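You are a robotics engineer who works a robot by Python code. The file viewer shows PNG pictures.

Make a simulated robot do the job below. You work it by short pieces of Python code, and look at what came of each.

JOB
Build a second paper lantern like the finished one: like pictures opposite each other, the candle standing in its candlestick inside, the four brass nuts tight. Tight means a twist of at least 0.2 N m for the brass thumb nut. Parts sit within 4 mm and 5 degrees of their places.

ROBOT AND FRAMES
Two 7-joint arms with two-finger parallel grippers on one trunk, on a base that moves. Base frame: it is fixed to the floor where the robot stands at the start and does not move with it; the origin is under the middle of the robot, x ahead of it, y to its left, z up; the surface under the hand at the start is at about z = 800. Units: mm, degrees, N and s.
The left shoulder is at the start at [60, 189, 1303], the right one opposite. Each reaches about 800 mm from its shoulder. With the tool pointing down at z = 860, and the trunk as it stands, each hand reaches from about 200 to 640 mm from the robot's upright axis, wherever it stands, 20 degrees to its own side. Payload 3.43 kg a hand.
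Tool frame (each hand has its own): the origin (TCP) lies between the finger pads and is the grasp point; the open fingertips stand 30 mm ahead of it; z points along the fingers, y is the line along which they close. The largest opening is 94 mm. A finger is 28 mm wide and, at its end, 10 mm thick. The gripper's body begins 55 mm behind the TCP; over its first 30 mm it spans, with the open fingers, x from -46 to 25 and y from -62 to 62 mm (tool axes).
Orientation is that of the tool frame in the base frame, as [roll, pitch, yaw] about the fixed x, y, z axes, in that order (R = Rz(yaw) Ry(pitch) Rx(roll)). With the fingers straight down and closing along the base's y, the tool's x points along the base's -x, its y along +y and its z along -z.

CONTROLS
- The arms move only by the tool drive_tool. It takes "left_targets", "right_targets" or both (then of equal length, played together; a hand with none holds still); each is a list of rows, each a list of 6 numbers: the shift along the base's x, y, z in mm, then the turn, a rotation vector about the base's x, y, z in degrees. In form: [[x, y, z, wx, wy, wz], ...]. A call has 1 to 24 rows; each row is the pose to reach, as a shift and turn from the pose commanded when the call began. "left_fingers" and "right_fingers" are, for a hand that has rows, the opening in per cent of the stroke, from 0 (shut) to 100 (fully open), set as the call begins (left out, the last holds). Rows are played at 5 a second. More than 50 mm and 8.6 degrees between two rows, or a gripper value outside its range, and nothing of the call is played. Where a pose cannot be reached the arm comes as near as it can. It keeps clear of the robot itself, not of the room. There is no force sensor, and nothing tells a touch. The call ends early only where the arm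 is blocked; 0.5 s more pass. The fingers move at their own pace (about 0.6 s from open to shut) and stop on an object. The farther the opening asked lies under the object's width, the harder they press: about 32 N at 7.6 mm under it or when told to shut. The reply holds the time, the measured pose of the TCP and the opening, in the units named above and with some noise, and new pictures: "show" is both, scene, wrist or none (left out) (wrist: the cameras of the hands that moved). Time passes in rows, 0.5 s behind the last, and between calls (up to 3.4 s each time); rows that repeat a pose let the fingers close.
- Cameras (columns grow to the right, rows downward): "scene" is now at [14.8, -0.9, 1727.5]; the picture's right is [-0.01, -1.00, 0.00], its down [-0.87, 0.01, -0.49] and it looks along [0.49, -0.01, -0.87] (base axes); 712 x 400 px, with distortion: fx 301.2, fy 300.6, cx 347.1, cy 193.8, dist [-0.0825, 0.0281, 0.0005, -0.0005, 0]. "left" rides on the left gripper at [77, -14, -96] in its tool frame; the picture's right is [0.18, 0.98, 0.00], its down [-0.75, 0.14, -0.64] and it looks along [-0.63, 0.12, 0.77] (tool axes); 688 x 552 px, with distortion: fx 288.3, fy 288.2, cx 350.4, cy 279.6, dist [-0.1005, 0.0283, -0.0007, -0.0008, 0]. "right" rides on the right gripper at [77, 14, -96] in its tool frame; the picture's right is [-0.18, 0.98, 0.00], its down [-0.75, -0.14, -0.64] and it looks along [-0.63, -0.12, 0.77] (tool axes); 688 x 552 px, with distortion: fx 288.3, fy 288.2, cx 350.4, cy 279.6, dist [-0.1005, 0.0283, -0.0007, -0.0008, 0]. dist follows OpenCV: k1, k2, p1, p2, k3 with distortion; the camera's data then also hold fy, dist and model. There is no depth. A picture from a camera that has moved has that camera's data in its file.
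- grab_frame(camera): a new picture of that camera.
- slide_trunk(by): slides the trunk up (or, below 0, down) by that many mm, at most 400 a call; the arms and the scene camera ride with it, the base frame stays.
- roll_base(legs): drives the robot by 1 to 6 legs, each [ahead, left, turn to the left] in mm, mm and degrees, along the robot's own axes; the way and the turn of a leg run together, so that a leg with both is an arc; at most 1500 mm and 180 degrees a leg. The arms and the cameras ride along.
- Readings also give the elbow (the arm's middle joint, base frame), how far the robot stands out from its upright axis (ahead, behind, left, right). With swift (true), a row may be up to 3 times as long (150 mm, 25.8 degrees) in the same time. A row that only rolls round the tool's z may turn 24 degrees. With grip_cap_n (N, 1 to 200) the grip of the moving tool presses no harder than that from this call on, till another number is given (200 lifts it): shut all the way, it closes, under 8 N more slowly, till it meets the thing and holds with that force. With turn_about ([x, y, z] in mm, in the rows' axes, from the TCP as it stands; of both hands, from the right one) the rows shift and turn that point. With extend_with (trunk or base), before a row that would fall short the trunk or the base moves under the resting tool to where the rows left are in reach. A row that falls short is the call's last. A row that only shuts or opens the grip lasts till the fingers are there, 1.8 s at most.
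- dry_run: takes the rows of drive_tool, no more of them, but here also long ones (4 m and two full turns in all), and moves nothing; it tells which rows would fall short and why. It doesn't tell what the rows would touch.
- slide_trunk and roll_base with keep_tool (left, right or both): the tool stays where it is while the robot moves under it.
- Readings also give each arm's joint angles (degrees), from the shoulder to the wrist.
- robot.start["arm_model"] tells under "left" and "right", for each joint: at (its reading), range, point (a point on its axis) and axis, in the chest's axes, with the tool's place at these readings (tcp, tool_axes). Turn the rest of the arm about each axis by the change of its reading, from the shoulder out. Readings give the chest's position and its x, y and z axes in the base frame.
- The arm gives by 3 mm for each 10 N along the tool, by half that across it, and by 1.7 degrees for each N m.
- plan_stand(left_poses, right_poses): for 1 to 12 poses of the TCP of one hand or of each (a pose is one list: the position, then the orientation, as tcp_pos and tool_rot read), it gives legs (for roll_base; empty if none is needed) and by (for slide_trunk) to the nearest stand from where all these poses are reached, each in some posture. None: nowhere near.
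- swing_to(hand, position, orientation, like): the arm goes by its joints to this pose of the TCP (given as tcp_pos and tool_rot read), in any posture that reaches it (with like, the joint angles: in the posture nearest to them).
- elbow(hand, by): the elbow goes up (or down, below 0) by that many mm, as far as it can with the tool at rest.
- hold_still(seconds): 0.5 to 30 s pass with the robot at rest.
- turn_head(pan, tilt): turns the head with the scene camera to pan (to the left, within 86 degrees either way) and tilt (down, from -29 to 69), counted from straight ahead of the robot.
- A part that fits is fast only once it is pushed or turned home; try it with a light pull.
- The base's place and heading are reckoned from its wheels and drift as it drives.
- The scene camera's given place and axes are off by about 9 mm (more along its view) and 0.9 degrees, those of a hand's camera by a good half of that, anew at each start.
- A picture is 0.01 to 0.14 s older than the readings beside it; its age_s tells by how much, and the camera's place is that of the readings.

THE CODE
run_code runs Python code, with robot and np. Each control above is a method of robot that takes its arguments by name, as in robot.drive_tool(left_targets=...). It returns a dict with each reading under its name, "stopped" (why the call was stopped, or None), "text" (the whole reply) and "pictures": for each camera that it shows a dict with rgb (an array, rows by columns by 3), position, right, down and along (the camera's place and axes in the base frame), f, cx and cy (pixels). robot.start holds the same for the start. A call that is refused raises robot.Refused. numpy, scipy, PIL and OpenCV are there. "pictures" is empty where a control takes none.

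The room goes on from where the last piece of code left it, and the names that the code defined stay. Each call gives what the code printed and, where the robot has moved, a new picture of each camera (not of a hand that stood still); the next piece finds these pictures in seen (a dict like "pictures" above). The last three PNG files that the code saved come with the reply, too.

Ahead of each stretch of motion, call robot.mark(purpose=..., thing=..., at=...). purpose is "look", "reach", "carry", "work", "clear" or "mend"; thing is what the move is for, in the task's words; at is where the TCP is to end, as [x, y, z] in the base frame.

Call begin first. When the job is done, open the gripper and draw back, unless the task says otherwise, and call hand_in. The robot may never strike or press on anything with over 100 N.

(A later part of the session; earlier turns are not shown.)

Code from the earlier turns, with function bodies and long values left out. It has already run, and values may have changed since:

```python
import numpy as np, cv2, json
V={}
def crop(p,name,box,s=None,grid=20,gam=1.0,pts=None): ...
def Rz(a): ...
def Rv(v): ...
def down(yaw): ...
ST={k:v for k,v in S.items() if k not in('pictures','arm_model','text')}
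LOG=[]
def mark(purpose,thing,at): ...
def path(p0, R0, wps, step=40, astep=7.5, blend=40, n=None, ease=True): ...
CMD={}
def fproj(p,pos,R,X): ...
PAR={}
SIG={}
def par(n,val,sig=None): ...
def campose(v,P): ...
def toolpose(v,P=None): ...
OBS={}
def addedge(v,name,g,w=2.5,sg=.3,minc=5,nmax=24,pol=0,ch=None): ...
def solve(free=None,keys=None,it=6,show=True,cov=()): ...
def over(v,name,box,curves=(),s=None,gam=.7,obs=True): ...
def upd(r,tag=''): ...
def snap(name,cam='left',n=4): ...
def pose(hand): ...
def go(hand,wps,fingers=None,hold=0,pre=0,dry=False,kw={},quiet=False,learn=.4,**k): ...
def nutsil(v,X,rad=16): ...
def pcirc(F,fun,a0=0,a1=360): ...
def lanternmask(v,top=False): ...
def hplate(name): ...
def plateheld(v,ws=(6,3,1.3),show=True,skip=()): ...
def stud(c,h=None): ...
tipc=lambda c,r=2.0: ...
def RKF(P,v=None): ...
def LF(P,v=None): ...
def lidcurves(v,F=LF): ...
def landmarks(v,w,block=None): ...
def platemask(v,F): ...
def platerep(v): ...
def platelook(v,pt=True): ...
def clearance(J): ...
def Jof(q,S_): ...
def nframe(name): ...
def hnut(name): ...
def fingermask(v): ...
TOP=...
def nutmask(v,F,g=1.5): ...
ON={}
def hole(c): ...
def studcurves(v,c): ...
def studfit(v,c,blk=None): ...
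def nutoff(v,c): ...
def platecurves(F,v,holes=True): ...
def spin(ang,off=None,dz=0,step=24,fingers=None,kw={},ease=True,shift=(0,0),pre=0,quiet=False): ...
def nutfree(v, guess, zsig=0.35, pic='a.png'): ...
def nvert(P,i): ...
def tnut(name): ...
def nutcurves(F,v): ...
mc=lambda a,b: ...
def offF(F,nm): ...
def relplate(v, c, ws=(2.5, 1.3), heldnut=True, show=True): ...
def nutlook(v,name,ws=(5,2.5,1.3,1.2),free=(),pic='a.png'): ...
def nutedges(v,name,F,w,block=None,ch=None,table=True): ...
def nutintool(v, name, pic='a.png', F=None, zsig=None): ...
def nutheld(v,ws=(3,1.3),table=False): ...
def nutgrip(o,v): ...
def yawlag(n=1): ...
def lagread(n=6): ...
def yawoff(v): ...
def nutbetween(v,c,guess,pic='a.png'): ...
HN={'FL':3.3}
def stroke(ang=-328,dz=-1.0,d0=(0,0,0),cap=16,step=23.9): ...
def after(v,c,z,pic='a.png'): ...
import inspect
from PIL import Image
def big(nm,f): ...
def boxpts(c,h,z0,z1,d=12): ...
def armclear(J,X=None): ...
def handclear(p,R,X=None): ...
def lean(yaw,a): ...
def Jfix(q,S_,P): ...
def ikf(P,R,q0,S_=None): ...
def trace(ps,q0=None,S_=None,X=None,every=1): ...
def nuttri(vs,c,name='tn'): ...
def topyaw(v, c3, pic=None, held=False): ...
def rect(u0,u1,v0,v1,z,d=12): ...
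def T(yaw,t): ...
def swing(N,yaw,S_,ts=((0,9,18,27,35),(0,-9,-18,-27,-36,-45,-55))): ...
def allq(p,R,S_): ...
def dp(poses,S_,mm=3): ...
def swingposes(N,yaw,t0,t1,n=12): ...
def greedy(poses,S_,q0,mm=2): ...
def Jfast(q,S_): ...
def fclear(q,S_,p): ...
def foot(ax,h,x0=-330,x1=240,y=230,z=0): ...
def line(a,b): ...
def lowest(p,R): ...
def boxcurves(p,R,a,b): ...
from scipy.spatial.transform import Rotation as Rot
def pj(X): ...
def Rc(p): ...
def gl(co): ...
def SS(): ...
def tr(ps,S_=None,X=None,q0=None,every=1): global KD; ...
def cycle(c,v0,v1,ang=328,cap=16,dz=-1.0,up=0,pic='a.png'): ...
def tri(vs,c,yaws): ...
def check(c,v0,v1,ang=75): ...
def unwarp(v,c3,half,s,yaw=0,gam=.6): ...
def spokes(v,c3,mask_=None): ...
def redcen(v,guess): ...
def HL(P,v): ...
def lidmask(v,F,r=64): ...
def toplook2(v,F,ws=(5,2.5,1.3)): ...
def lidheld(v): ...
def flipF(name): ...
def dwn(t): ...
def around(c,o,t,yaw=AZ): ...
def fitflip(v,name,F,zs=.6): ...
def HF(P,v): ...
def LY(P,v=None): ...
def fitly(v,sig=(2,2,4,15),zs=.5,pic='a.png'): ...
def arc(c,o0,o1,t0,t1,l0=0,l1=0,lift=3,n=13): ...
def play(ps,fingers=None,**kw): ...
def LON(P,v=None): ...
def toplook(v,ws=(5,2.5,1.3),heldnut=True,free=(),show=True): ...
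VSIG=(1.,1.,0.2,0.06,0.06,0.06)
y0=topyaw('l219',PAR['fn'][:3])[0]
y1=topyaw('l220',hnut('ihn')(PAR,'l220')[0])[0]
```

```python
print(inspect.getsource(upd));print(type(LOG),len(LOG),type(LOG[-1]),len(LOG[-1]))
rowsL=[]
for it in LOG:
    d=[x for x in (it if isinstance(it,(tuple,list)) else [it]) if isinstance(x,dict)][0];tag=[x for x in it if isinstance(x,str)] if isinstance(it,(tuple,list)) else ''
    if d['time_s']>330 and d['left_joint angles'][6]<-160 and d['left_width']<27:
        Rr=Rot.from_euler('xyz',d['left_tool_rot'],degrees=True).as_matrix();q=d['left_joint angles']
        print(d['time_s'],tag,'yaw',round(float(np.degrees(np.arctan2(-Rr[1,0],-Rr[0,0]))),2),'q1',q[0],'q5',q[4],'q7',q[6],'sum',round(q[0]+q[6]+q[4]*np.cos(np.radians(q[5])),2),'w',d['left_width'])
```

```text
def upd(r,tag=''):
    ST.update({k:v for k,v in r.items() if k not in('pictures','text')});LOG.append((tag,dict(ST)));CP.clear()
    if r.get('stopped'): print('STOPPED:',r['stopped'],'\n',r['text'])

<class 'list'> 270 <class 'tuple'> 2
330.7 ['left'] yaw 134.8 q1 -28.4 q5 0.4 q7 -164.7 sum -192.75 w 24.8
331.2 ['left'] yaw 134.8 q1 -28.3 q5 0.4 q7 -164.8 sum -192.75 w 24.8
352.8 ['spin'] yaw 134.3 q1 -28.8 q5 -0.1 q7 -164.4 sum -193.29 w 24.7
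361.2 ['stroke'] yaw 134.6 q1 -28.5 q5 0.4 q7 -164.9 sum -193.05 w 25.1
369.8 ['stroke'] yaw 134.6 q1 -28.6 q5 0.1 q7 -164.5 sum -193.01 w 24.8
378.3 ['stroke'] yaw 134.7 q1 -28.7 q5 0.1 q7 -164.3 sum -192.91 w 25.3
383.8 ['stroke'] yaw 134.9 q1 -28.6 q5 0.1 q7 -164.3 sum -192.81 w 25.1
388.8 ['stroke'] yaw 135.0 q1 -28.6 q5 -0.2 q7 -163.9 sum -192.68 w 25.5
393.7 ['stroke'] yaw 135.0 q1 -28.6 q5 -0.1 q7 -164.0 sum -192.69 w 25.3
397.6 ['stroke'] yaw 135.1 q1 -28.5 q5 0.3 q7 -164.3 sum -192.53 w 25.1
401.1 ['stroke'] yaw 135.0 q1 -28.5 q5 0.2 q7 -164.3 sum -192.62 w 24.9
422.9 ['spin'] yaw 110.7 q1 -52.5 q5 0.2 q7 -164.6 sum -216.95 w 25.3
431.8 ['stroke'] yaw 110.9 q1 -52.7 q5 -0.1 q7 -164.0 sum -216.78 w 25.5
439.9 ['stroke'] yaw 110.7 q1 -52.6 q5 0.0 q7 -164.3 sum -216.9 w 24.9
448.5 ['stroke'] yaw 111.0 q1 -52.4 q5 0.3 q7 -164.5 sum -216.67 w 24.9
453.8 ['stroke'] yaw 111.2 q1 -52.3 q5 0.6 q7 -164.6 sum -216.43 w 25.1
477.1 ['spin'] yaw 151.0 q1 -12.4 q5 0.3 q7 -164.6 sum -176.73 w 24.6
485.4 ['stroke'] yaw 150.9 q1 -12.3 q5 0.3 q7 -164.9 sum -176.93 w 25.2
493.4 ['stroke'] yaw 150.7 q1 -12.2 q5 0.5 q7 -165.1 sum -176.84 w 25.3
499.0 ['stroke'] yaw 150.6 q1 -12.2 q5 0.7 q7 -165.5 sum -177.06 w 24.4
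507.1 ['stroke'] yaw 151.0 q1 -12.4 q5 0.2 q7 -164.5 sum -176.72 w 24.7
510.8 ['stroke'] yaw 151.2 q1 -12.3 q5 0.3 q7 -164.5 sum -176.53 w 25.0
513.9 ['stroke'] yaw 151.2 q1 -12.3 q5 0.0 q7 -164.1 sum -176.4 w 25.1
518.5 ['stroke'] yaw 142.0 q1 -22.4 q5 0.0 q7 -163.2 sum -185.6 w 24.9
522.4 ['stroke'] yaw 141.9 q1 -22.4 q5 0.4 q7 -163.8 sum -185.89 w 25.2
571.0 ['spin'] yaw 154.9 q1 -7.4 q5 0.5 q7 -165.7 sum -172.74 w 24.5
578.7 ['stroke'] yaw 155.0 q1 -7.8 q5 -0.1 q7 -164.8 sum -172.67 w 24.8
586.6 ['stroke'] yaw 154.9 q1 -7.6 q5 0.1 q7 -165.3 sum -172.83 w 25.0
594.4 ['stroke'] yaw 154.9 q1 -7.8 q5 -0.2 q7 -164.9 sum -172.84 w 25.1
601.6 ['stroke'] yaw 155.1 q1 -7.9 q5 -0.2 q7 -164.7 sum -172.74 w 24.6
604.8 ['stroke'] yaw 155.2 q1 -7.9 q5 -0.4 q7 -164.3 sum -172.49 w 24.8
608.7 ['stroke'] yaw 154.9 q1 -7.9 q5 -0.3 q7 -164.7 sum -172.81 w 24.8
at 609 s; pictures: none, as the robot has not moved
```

```python
ON['FR']='nFR';par('nFR',[440.4,-589.2,1079.0,18.5],[1,1,.3,3])
p0,R0=CMD['left'];P1=np.array([441.3-1.8,-449.3+.2,1114.3])
mark('reach','brass thumb nut',P1)
wps=[(p0+[2,0,35],Rz(9)@R0),(P1+[0,0,33],down(-167)),(P1,down(-157))]
ps=path(p0,R0,wps,step=30,astep=8.3,blend=14);print([np.round(p) for p,R in ps]);tr(ps,every=3)
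go('left',wps,fingers=44,pre=1,step=30,astep=8.3,blend=14)
del ON['FL'];HN['FL']=0.;PAR['sFL'][:]=[441.3,-449.3]
o,Rg=nutbetween('l221','FL',[0,0,34.5],pic='b.png');y0=topyaw('l221',PAR['fn'][:3])[0]
```

```text
[array([ 438., -591., 1128.]), array([ 439., -581., 1147.]), array([ 439., -554., 1147.]), array([ 439., -527., 1147.]), array([ 439., -500., 1147.]), array([ 439., -472., 1147.]), array([ 439., -451., 1142.]), array([ 440., -449., 1124.]), array([ 440., -449., 1114.])]
0 [ 438. -591. 1128.] [  -8.   54.   15.   66.   -0.   46. -160.] arm 200 {'fing': 0, 'body': 81, 'back': 112, 'cam': 126} 
3 [ 439. -527. 1147.] [  -3.   45.   12.   84.   -0.   38. -142.] arm 213 {'fing': 25, 'body': 92, 'back': 126, 'cam': 150} 
6 [ 439. -451. 1142.] [   4.   37.   18.   96.   -0.   29. -125.] arm 214 {'fing': 14, 'body': 89, 'back': 123, 'cam': 140} 
8 [ 440. -449. 1114.] [   5.   39.   22.   93.   -0.   26. -117.] arm 186 {'fing': 0, 'body': 67, 'back': 97, 'cam': 114} 
left t=612.0 pos [ 439.81 -450.27 1113.9 ] yaw -157.27 zaxis [-0.08  0.01] w 41.5 q [4.6, 36.0, 27.3, 90.6, 0.4, 26.1, -117.3] chest z 1378.0
   off cmd [ 0.31 -1.17 -0.4 ] [ 0.01  0.08 -0.27]
l221 nut [ 440.74 -449.58 1079.07 -150.17] in tool [-0.75 -1.4  34.75] flat off 7.1
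b.png origin 315 195 scale 8
l221 top yaw 0.5 best [29.  10.2 -0.5  0.5] contrast 0.064
at 612 s; pictures: scene, left, b.png
```

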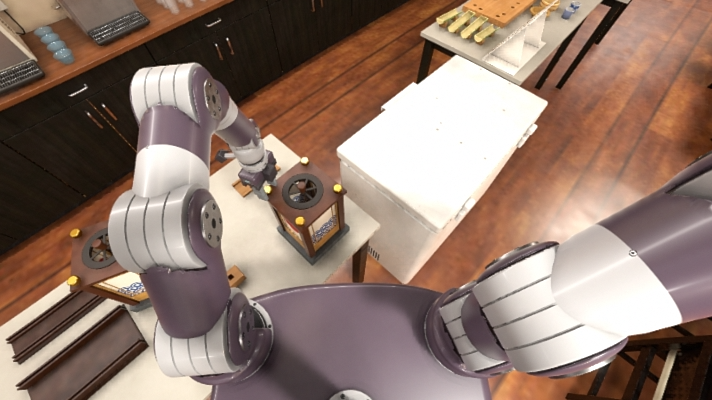

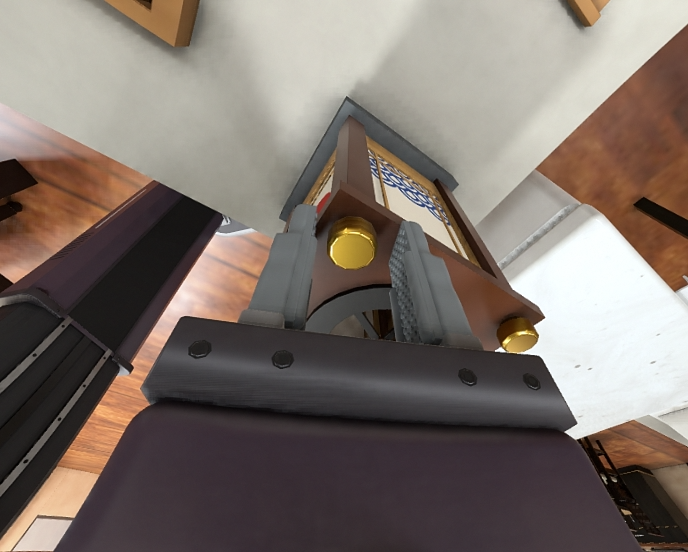

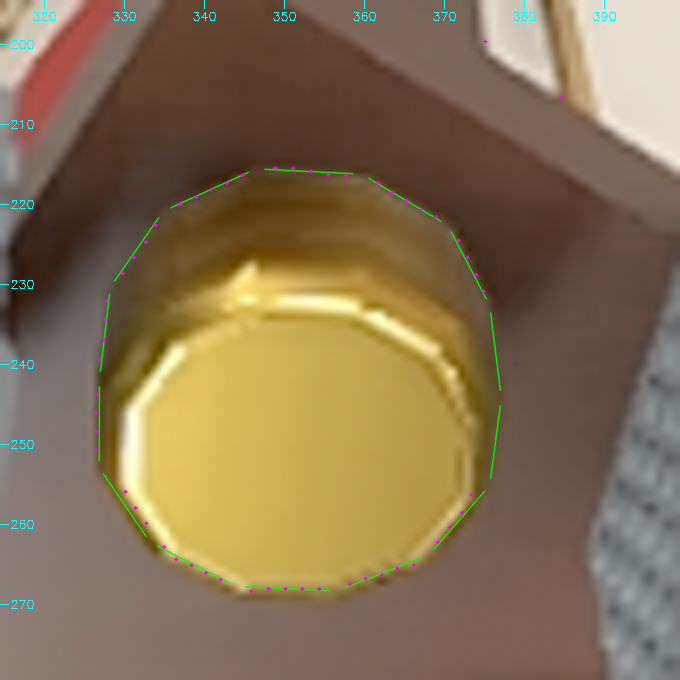

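```python
mark('work','brass thumb nut',P1)
stroke(-46,0,(0,0,0),200,step=20);e=after('l222','FL',34.7,'a.png');y1=topyaw('l222',hnut('ihn')(PAR,'l222')[0])[0];print('turned (mod 30)',round((y0-y1+5)%30-5,1))
```

```text
t 613.8 stopped None q7 -162.8 w 24.8 off cmd [0.16 0.59 0.44] [ 0.12 -0.04  0.1 ]
ihn [-0.88 -0.15 34.71 -6.27 -0.    0.  ]
nut off stud [0.07 0.2 ] above plate 0.58 tilt [-0.14 -0.22]
lag [0.12 0.05] tool [ 442.04 -449.72 1114.25] [ 2.52 -0.6  -0.2 ]
a.png origin 315 195 scale 8
l222 top yaw 0.4 best [ 2.   10.2  -0.62 -0.12] contrast 0.036
turned (mod 30) 0.1
at 614 s; pictures: scene, left, a.png
```

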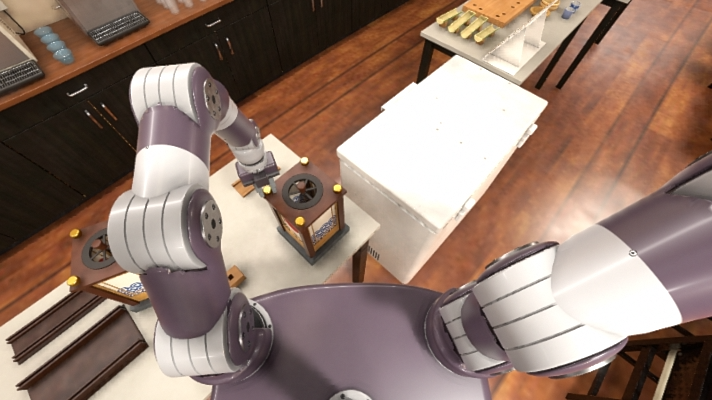

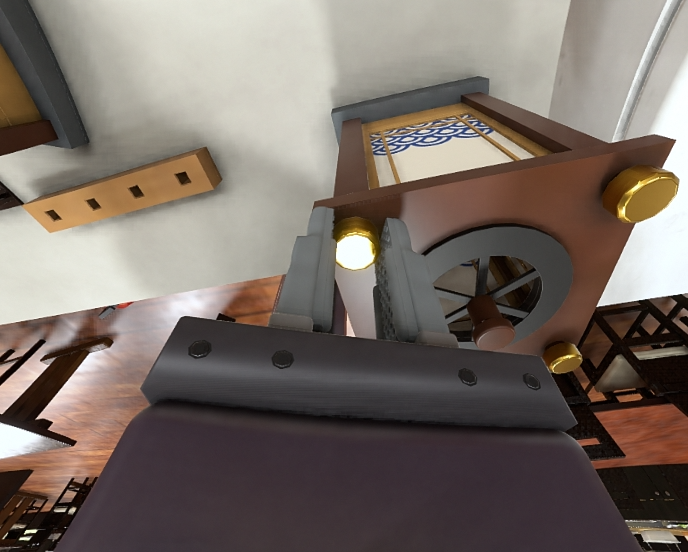

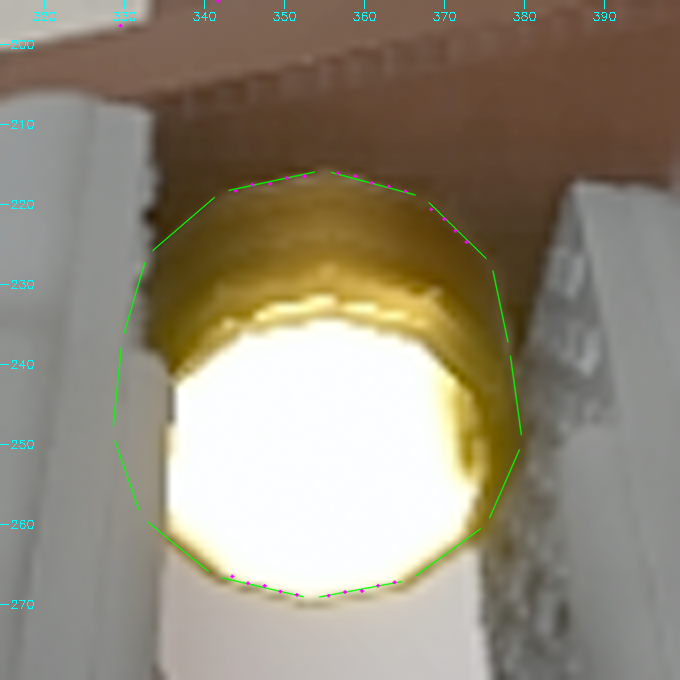

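```python
ON['FL']='nFL';PAR['nFL'][3]=0.3
VS={'FR':['l219','l217','l221','l222'],'FL':['l221','l189','l190','l210','l214','l220'],'NR':['l185','l183','l205','l206','l207','l222','l219'],'NL':['l181','l179','l189','l190','l191']}
for v in('l191',): PAR['v_'+v][:]=0;SIG['v_'+v][:]=VSIG;toplook(v,heldnut=False)
for k in[q for q in OBS if q[1][:2]=='zn']: del OBS[k]
ims=[]
for c_,vs in VS.items():
    nm='zn'+c_;par(nm,PAR['n'+c_].copy(),[2,2,3,2])
    for w in(3,2,1.3):
        for v in vs: nutedges(v,nm,nframe(nm),w,table=False)
        solve(free=lambda q:q==nm,keys=lambda k:k[1].startswith(nm+':'),show=False,it=3,cov=[nm] if w<1.5 else ())
def LG(P,v=None): a=P['lg'];return a[:3],Rv([a[3],a[4],0])
par('lg',[371.5,-518.6,1083.7,0,0],[3,3,3,3,3])
for w in(4,2,1.3):
    for v in('l222','l191','l221','l206','l214'):
        keep_=V[v]['mask'];V[v]['mask']=keep_|fingermask(v)
        cs=lidcurves(v,LG);cs.pop('lo2')
        for k,g in cs.items(): addedge(v,'G'+k,g,w=w,minc=4,nmax=20)
        V[v]['mask']=keep_
    solve(free=lambda q:q=='lg',keys=lambda k:k[1] in('Glo','Gli','Gkn'),show=w<1.5,cov=['lg'] if w<1.5 else ())
print(TOP(PAR)[0])
A=[unwarp(v,np.r_[TOP(PAR)[0][:2],1083.7],100,2.4,gam=.6).copy() for v in('l191','l222')]
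for U in A: cv2.line(U,(0,240),(480,240),(0,255,0),1);cv2.circle(U,(240,240),int(58.9*2.4),(0,255,0),1)
Image.fromarray(np.concatenate(A,1)).save('a.png')
over('l222','b.png',(400,110,688,390),list(lidcurves('l222',LG).values())+list(nutcurves(nframe('znFR'),'l222').values())+list(nutcurves(nframe('znNR'),'l222').values()),s=4,obs=False)
```

```text
l191 68 mad 0.13 [ 1.8  -0.07  0.18 -0.04 -0.01 -0.11] []
znFR [ 440.43 -589.43 1079.4    20.01] +- [0.03 0.04 0.05 0.56]
znFL [ 440.58 -449.32 1079.2    -0.89] +- [0.02 0.01 0.03 0.34]
znNR [ 301.07 -588.18 1079.35   23.96] +- [0.04 0.03 0.04 0.71]
znNL [ 301.09 -447.95 1078.41   14.61] +- [0.04 0.01 0.08 0.41]
l222 24 mad 0.32 [ 2.52 -0.6  -0.2   0.01 -0.05 -0.07] []
l191 43 mad 0.13 [ 1.8  -0.07  0.18 -0.04 -0.01 -0.11] []
l221 3 mad 1.09 [ 2.39 -0.03 -0.03 -0.   -0.01 -0.01] [('Gli', 1.1)]
l206 5 mad 0.23 [ 0.71  0.02 -0.06 -0.   -0.01 -0.03] []
l214 5 mad 0.40 [ 1.29  1.11 -0.01 -0.   -0.   -0.02] []
lg [ 372.46 -518.43 1083.2    -0.35   -0.25] +- [0.07 0.07 0.09 0.11 0.14]
[ 370.67 -518.56 1078.96]
b.png origin 400 110 scale 4
at 614 s; pictures: a.png, b.png
```

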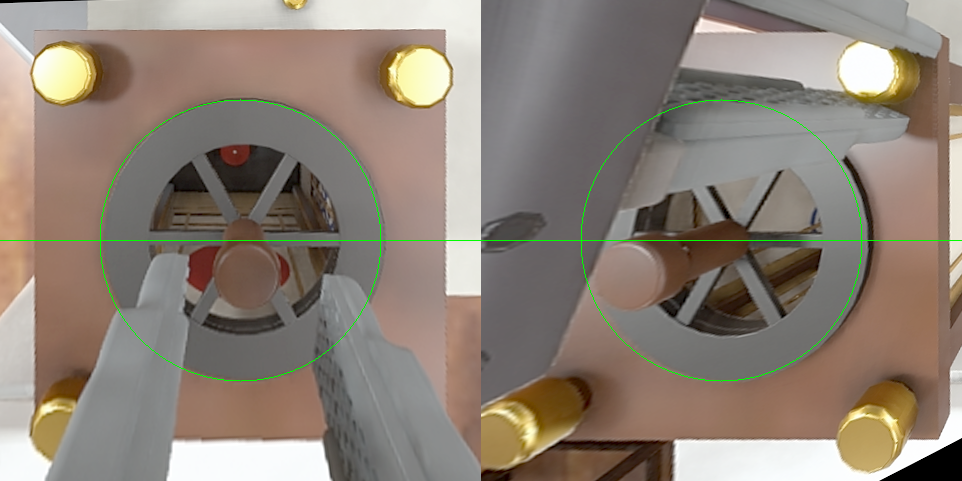

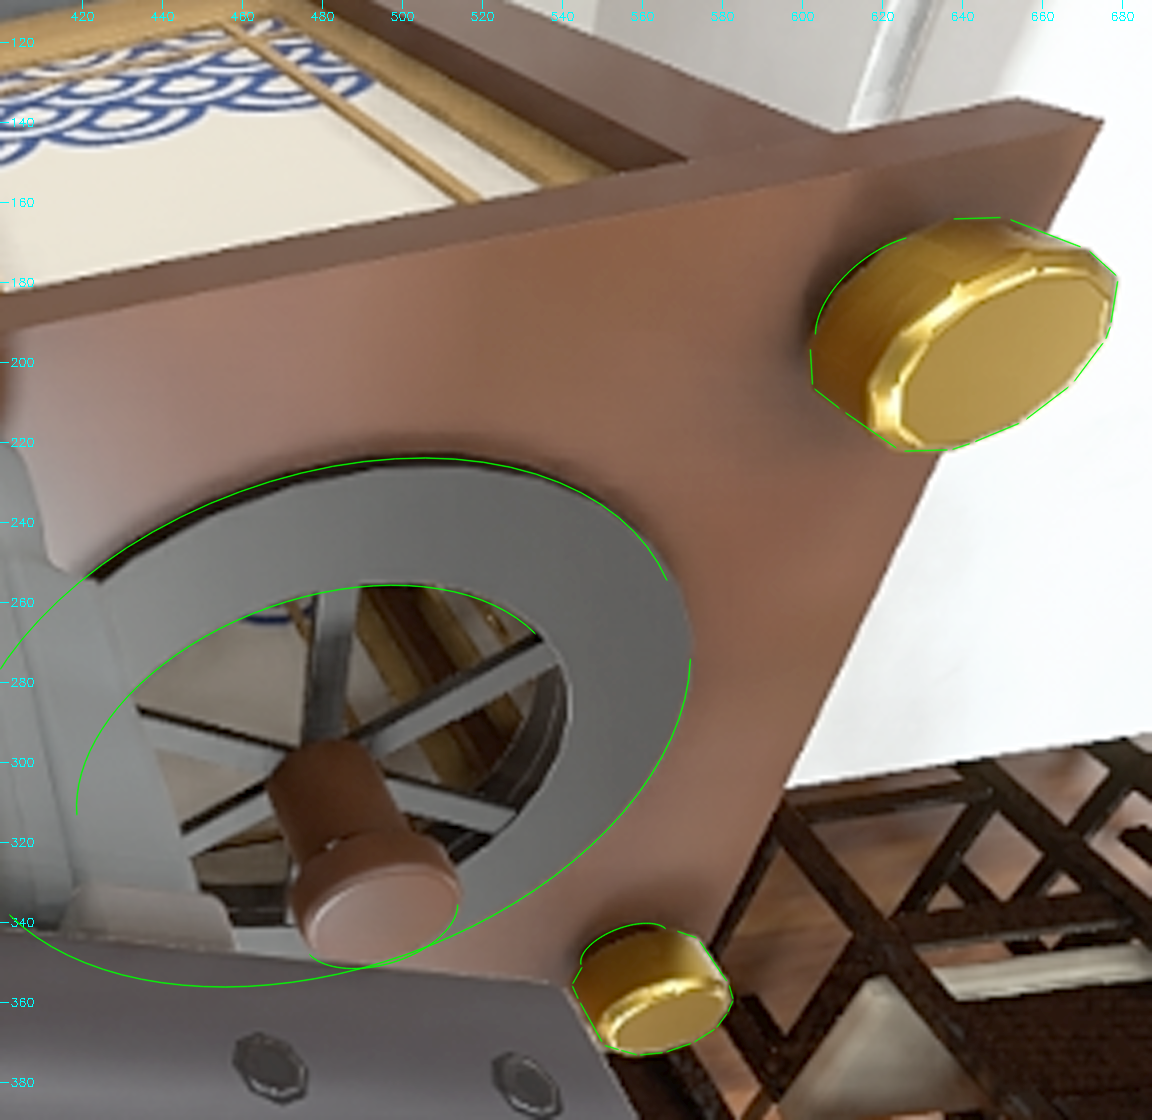

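```python
p0,R0=CMD['left'];PE=np.array([375,-290,1200.])
wps=[(p0+[0,0,42],Rz(8)@R0),(PE,down(-125))]
ps=path(p0,R0,wps,step=40,astep=8.2,blend=20);tr(ps,every=4)
mark('clear','brass thumb nut',PE)
go('left',wps[:1],fingers=50,pre=1,n=2,quiet=True)
go('left',wps[1:],fingers=100,step=40,astep=8.2)
snap('l223',n=8);snap('s223','scene',n=8)
crop(V['s223'],'a.png',(0,100,400,400),s=3,gam=.8)
crop(V['l223'],'b.png',(150,60,560,380),s=3,gam=.75)
```

```text
0 [ 440. -450. 1134.] [   5.   34.   26.   91.    0.   29. -159.] arm 206 {'fing': 6, 'body': 79, 'back': 115, 'cam': 132} 
4 [ 417. -393. 1172.] [   9.   20.   30.  103.    0.   27. -134.] arm 248 {'fing': 46, 'body': 125, 'back': 159, 'cam': 173} 
8 [ 389. -325. 1190.] [  17.    9.   33.  115.    0.   23. -112.] arm 286 {'fing': 104, 'body': 156, 'back': 191, 'cam': 232} 
11 [ 375. -290. 1200.] [  22.    3.   34.  121.    0.   22. -102.] arm 310 {'fing': 142, 'body': 177, 'back': 210, 'cam': 250} 
left t=617.9 pos [ 374.33 -289.28 1200.03] yaw -124.99 zaxis [ 0.03 -0.34] w 93.9 q [22.7, 3.2, 32.5, 123.1, 0.8, 20.9, -103.5] chest z 1377.4
   off cmd [-0.67  0.72  0.03] [-0.34 -0.03  0.01]
a.png origin 0 100 scale 3
b.png origin 150 60 scale 3
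at 618 s; pictures: scene, left, a.png, b.png
```

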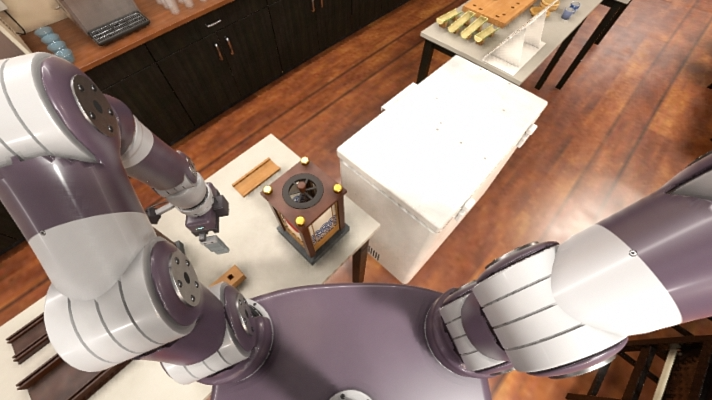

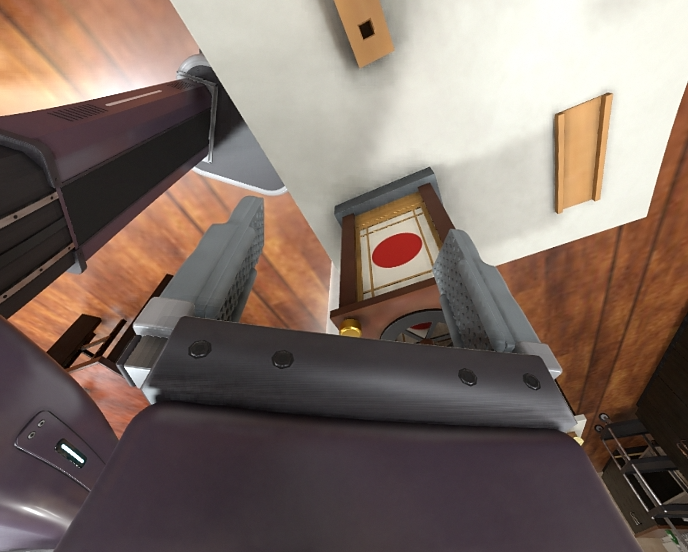

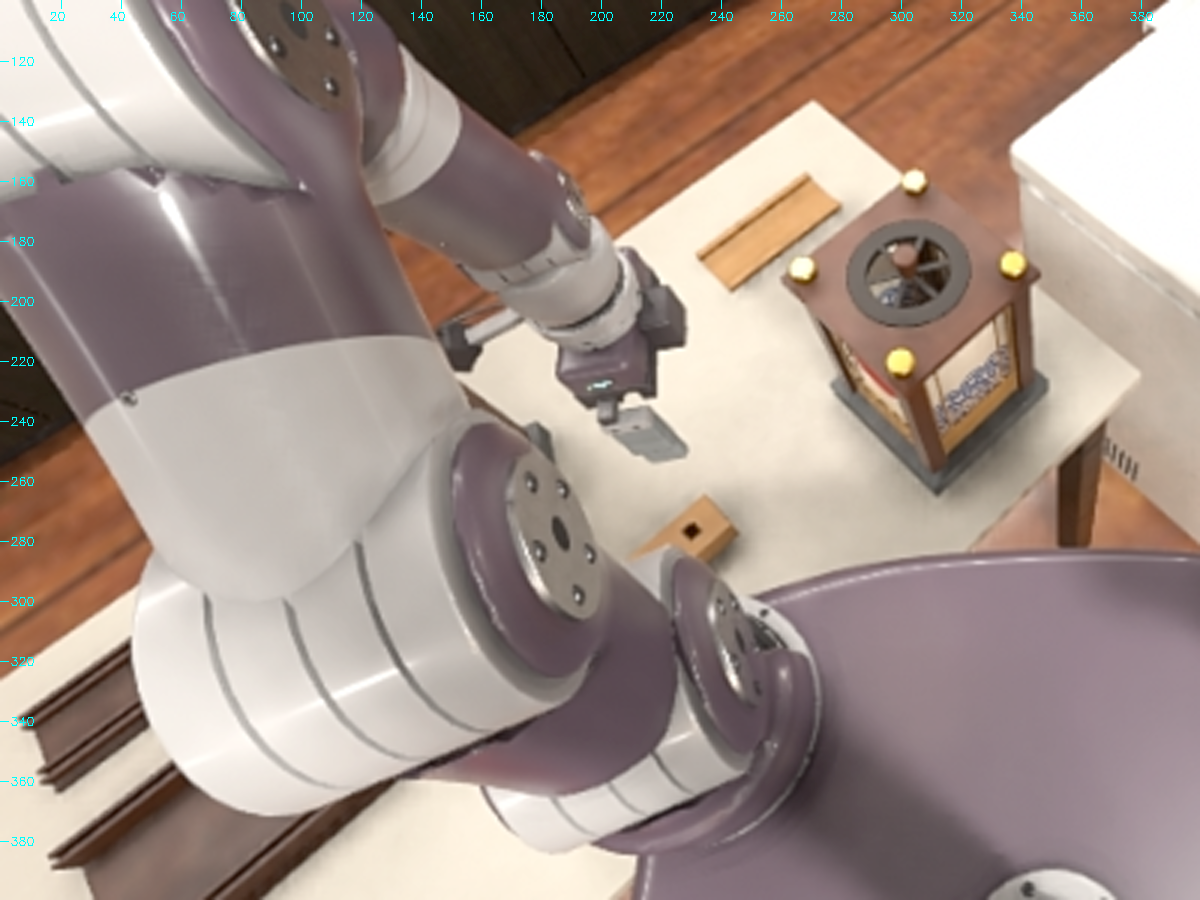

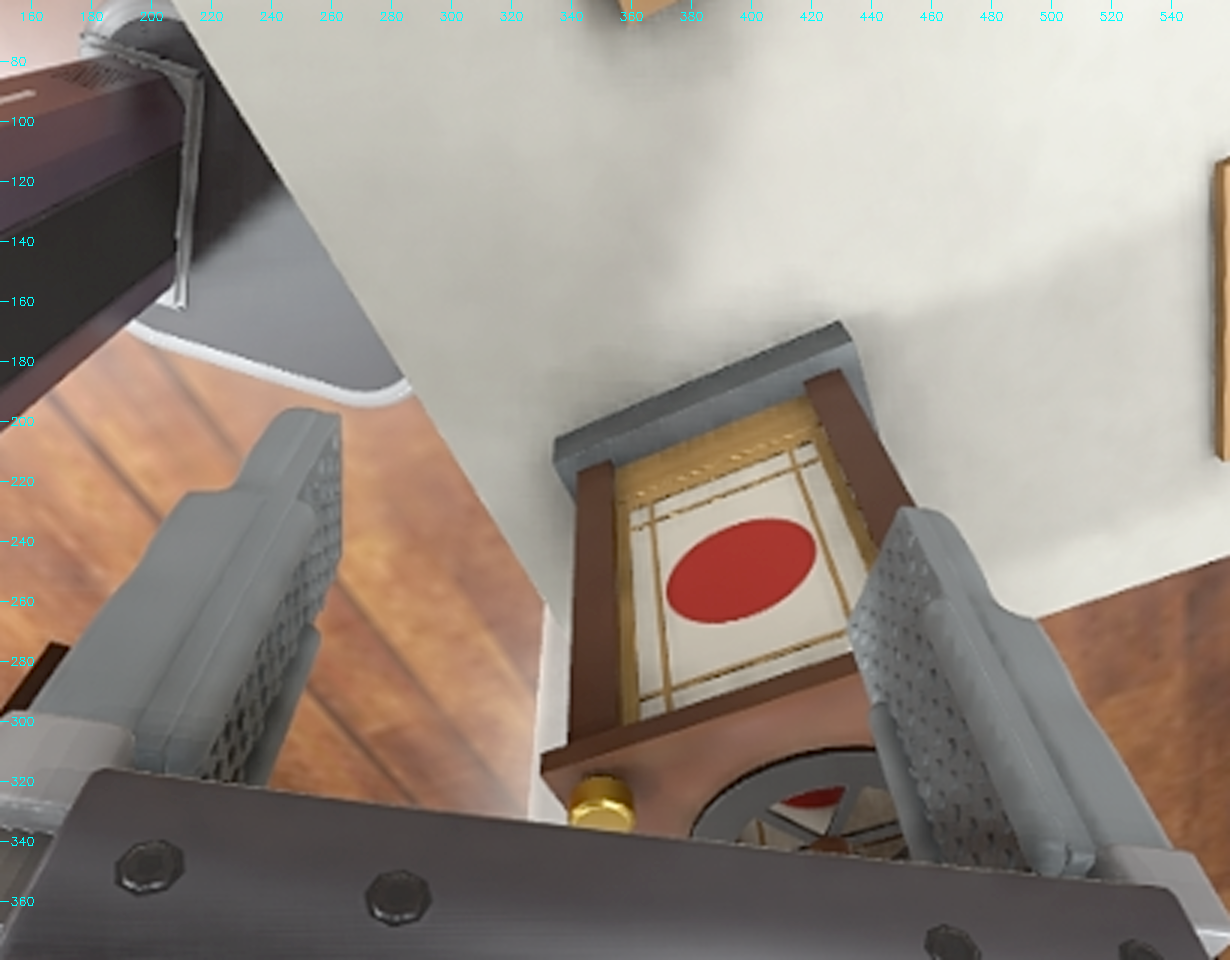

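```python
def face(v,c,yaw,naz,s=1.6,d=72):
    n=Rz(yaw+naz)@[1,0,0];t=Rz(yaw+naz+90)@[1,0,0];g=np.arange(-100*s,100*s)/s;h=np.arange(1115*s,795*s,-1)/s;X,Z=np.meshgrid(g,h)
    Pw=np.r_[c,0]+d*n+X.ravel()[:,None]*t+Z.ravel()[:,None]*[0,0,1];pos,Rq=campose(v,PAR);uv=fproj(V[v],pos,Rq,Pw).astype(np.float32)
    U=cv2.remap(V[v]['rgb'],uv[:,0].reshape(X.shape),uv[:,1].reshape(X.shape),cv2.INTER_CUBIC);U=(255*(U/255.)**.7).astype(np.uint8)
    for z in(835,875,950,1067): U[int((1115-z)*s),::4]=(0,255,0)
    return U
cm=(370.5,-519);cf=(628.5,-34)
A=[face('l223',cm,0,90),face('l205',cm,0,-90),face('l222',cm,0,0),face('s223',cm,0,180)]
B=[face('l167',cf,-22.4,-90),face('l205',cf,-22.4,-90),face('s164',cf,-22.4,180),face('s0',cf,-22.4,180)]
Image.fromarray(np.r_[np.concatenate(A,1),np.concatenate(B,1)]).save('a.png')
print(ST['left_width'],ST['right_width'])
```

```text
93.9 93.8
at 618 s; pictures: a.png
```

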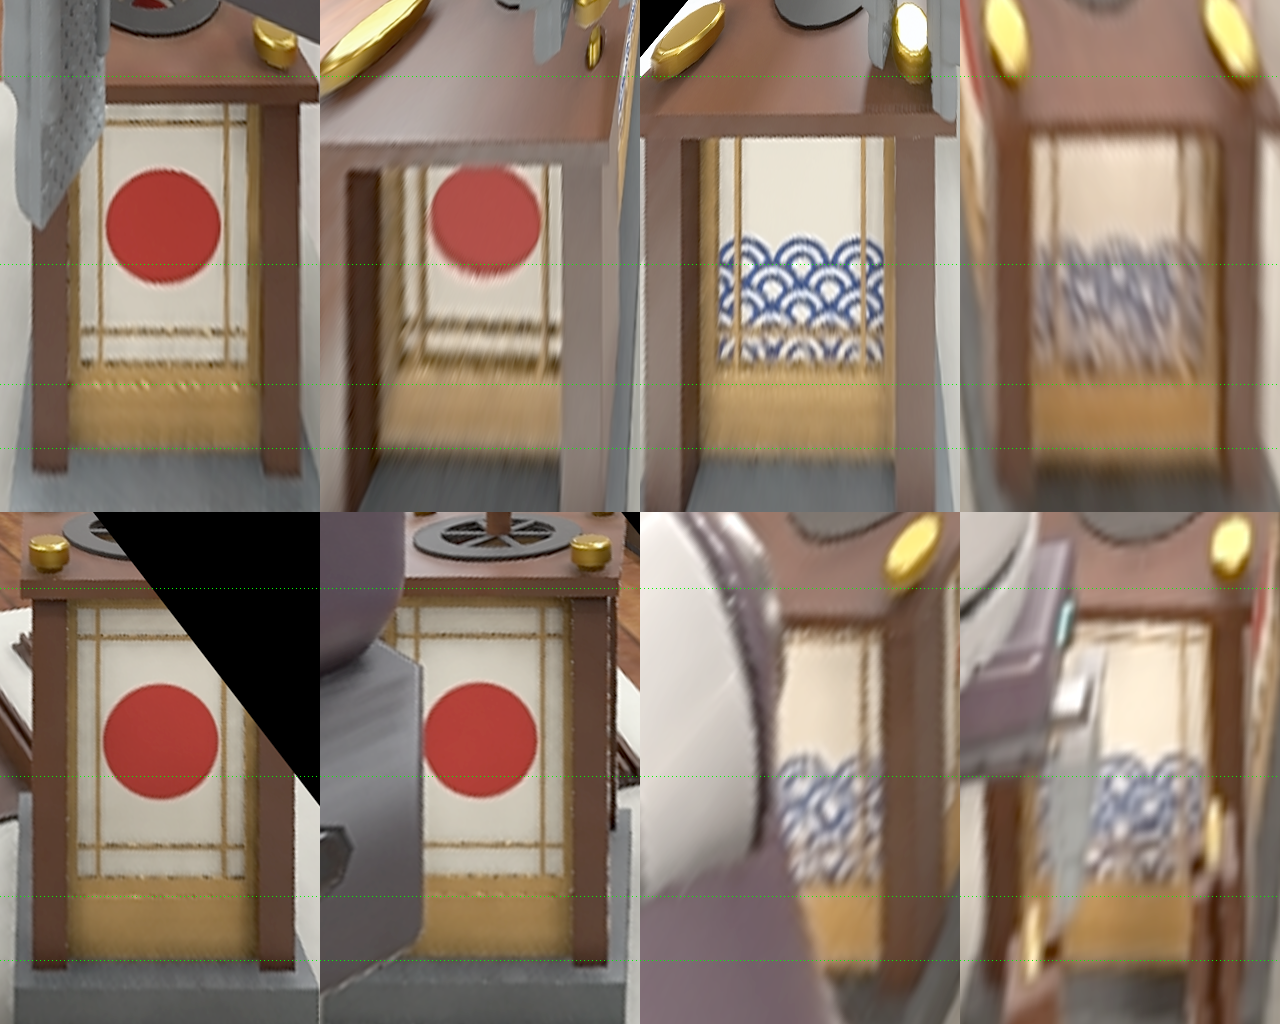

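Request:
hand_in()

```text
Handed in.
```

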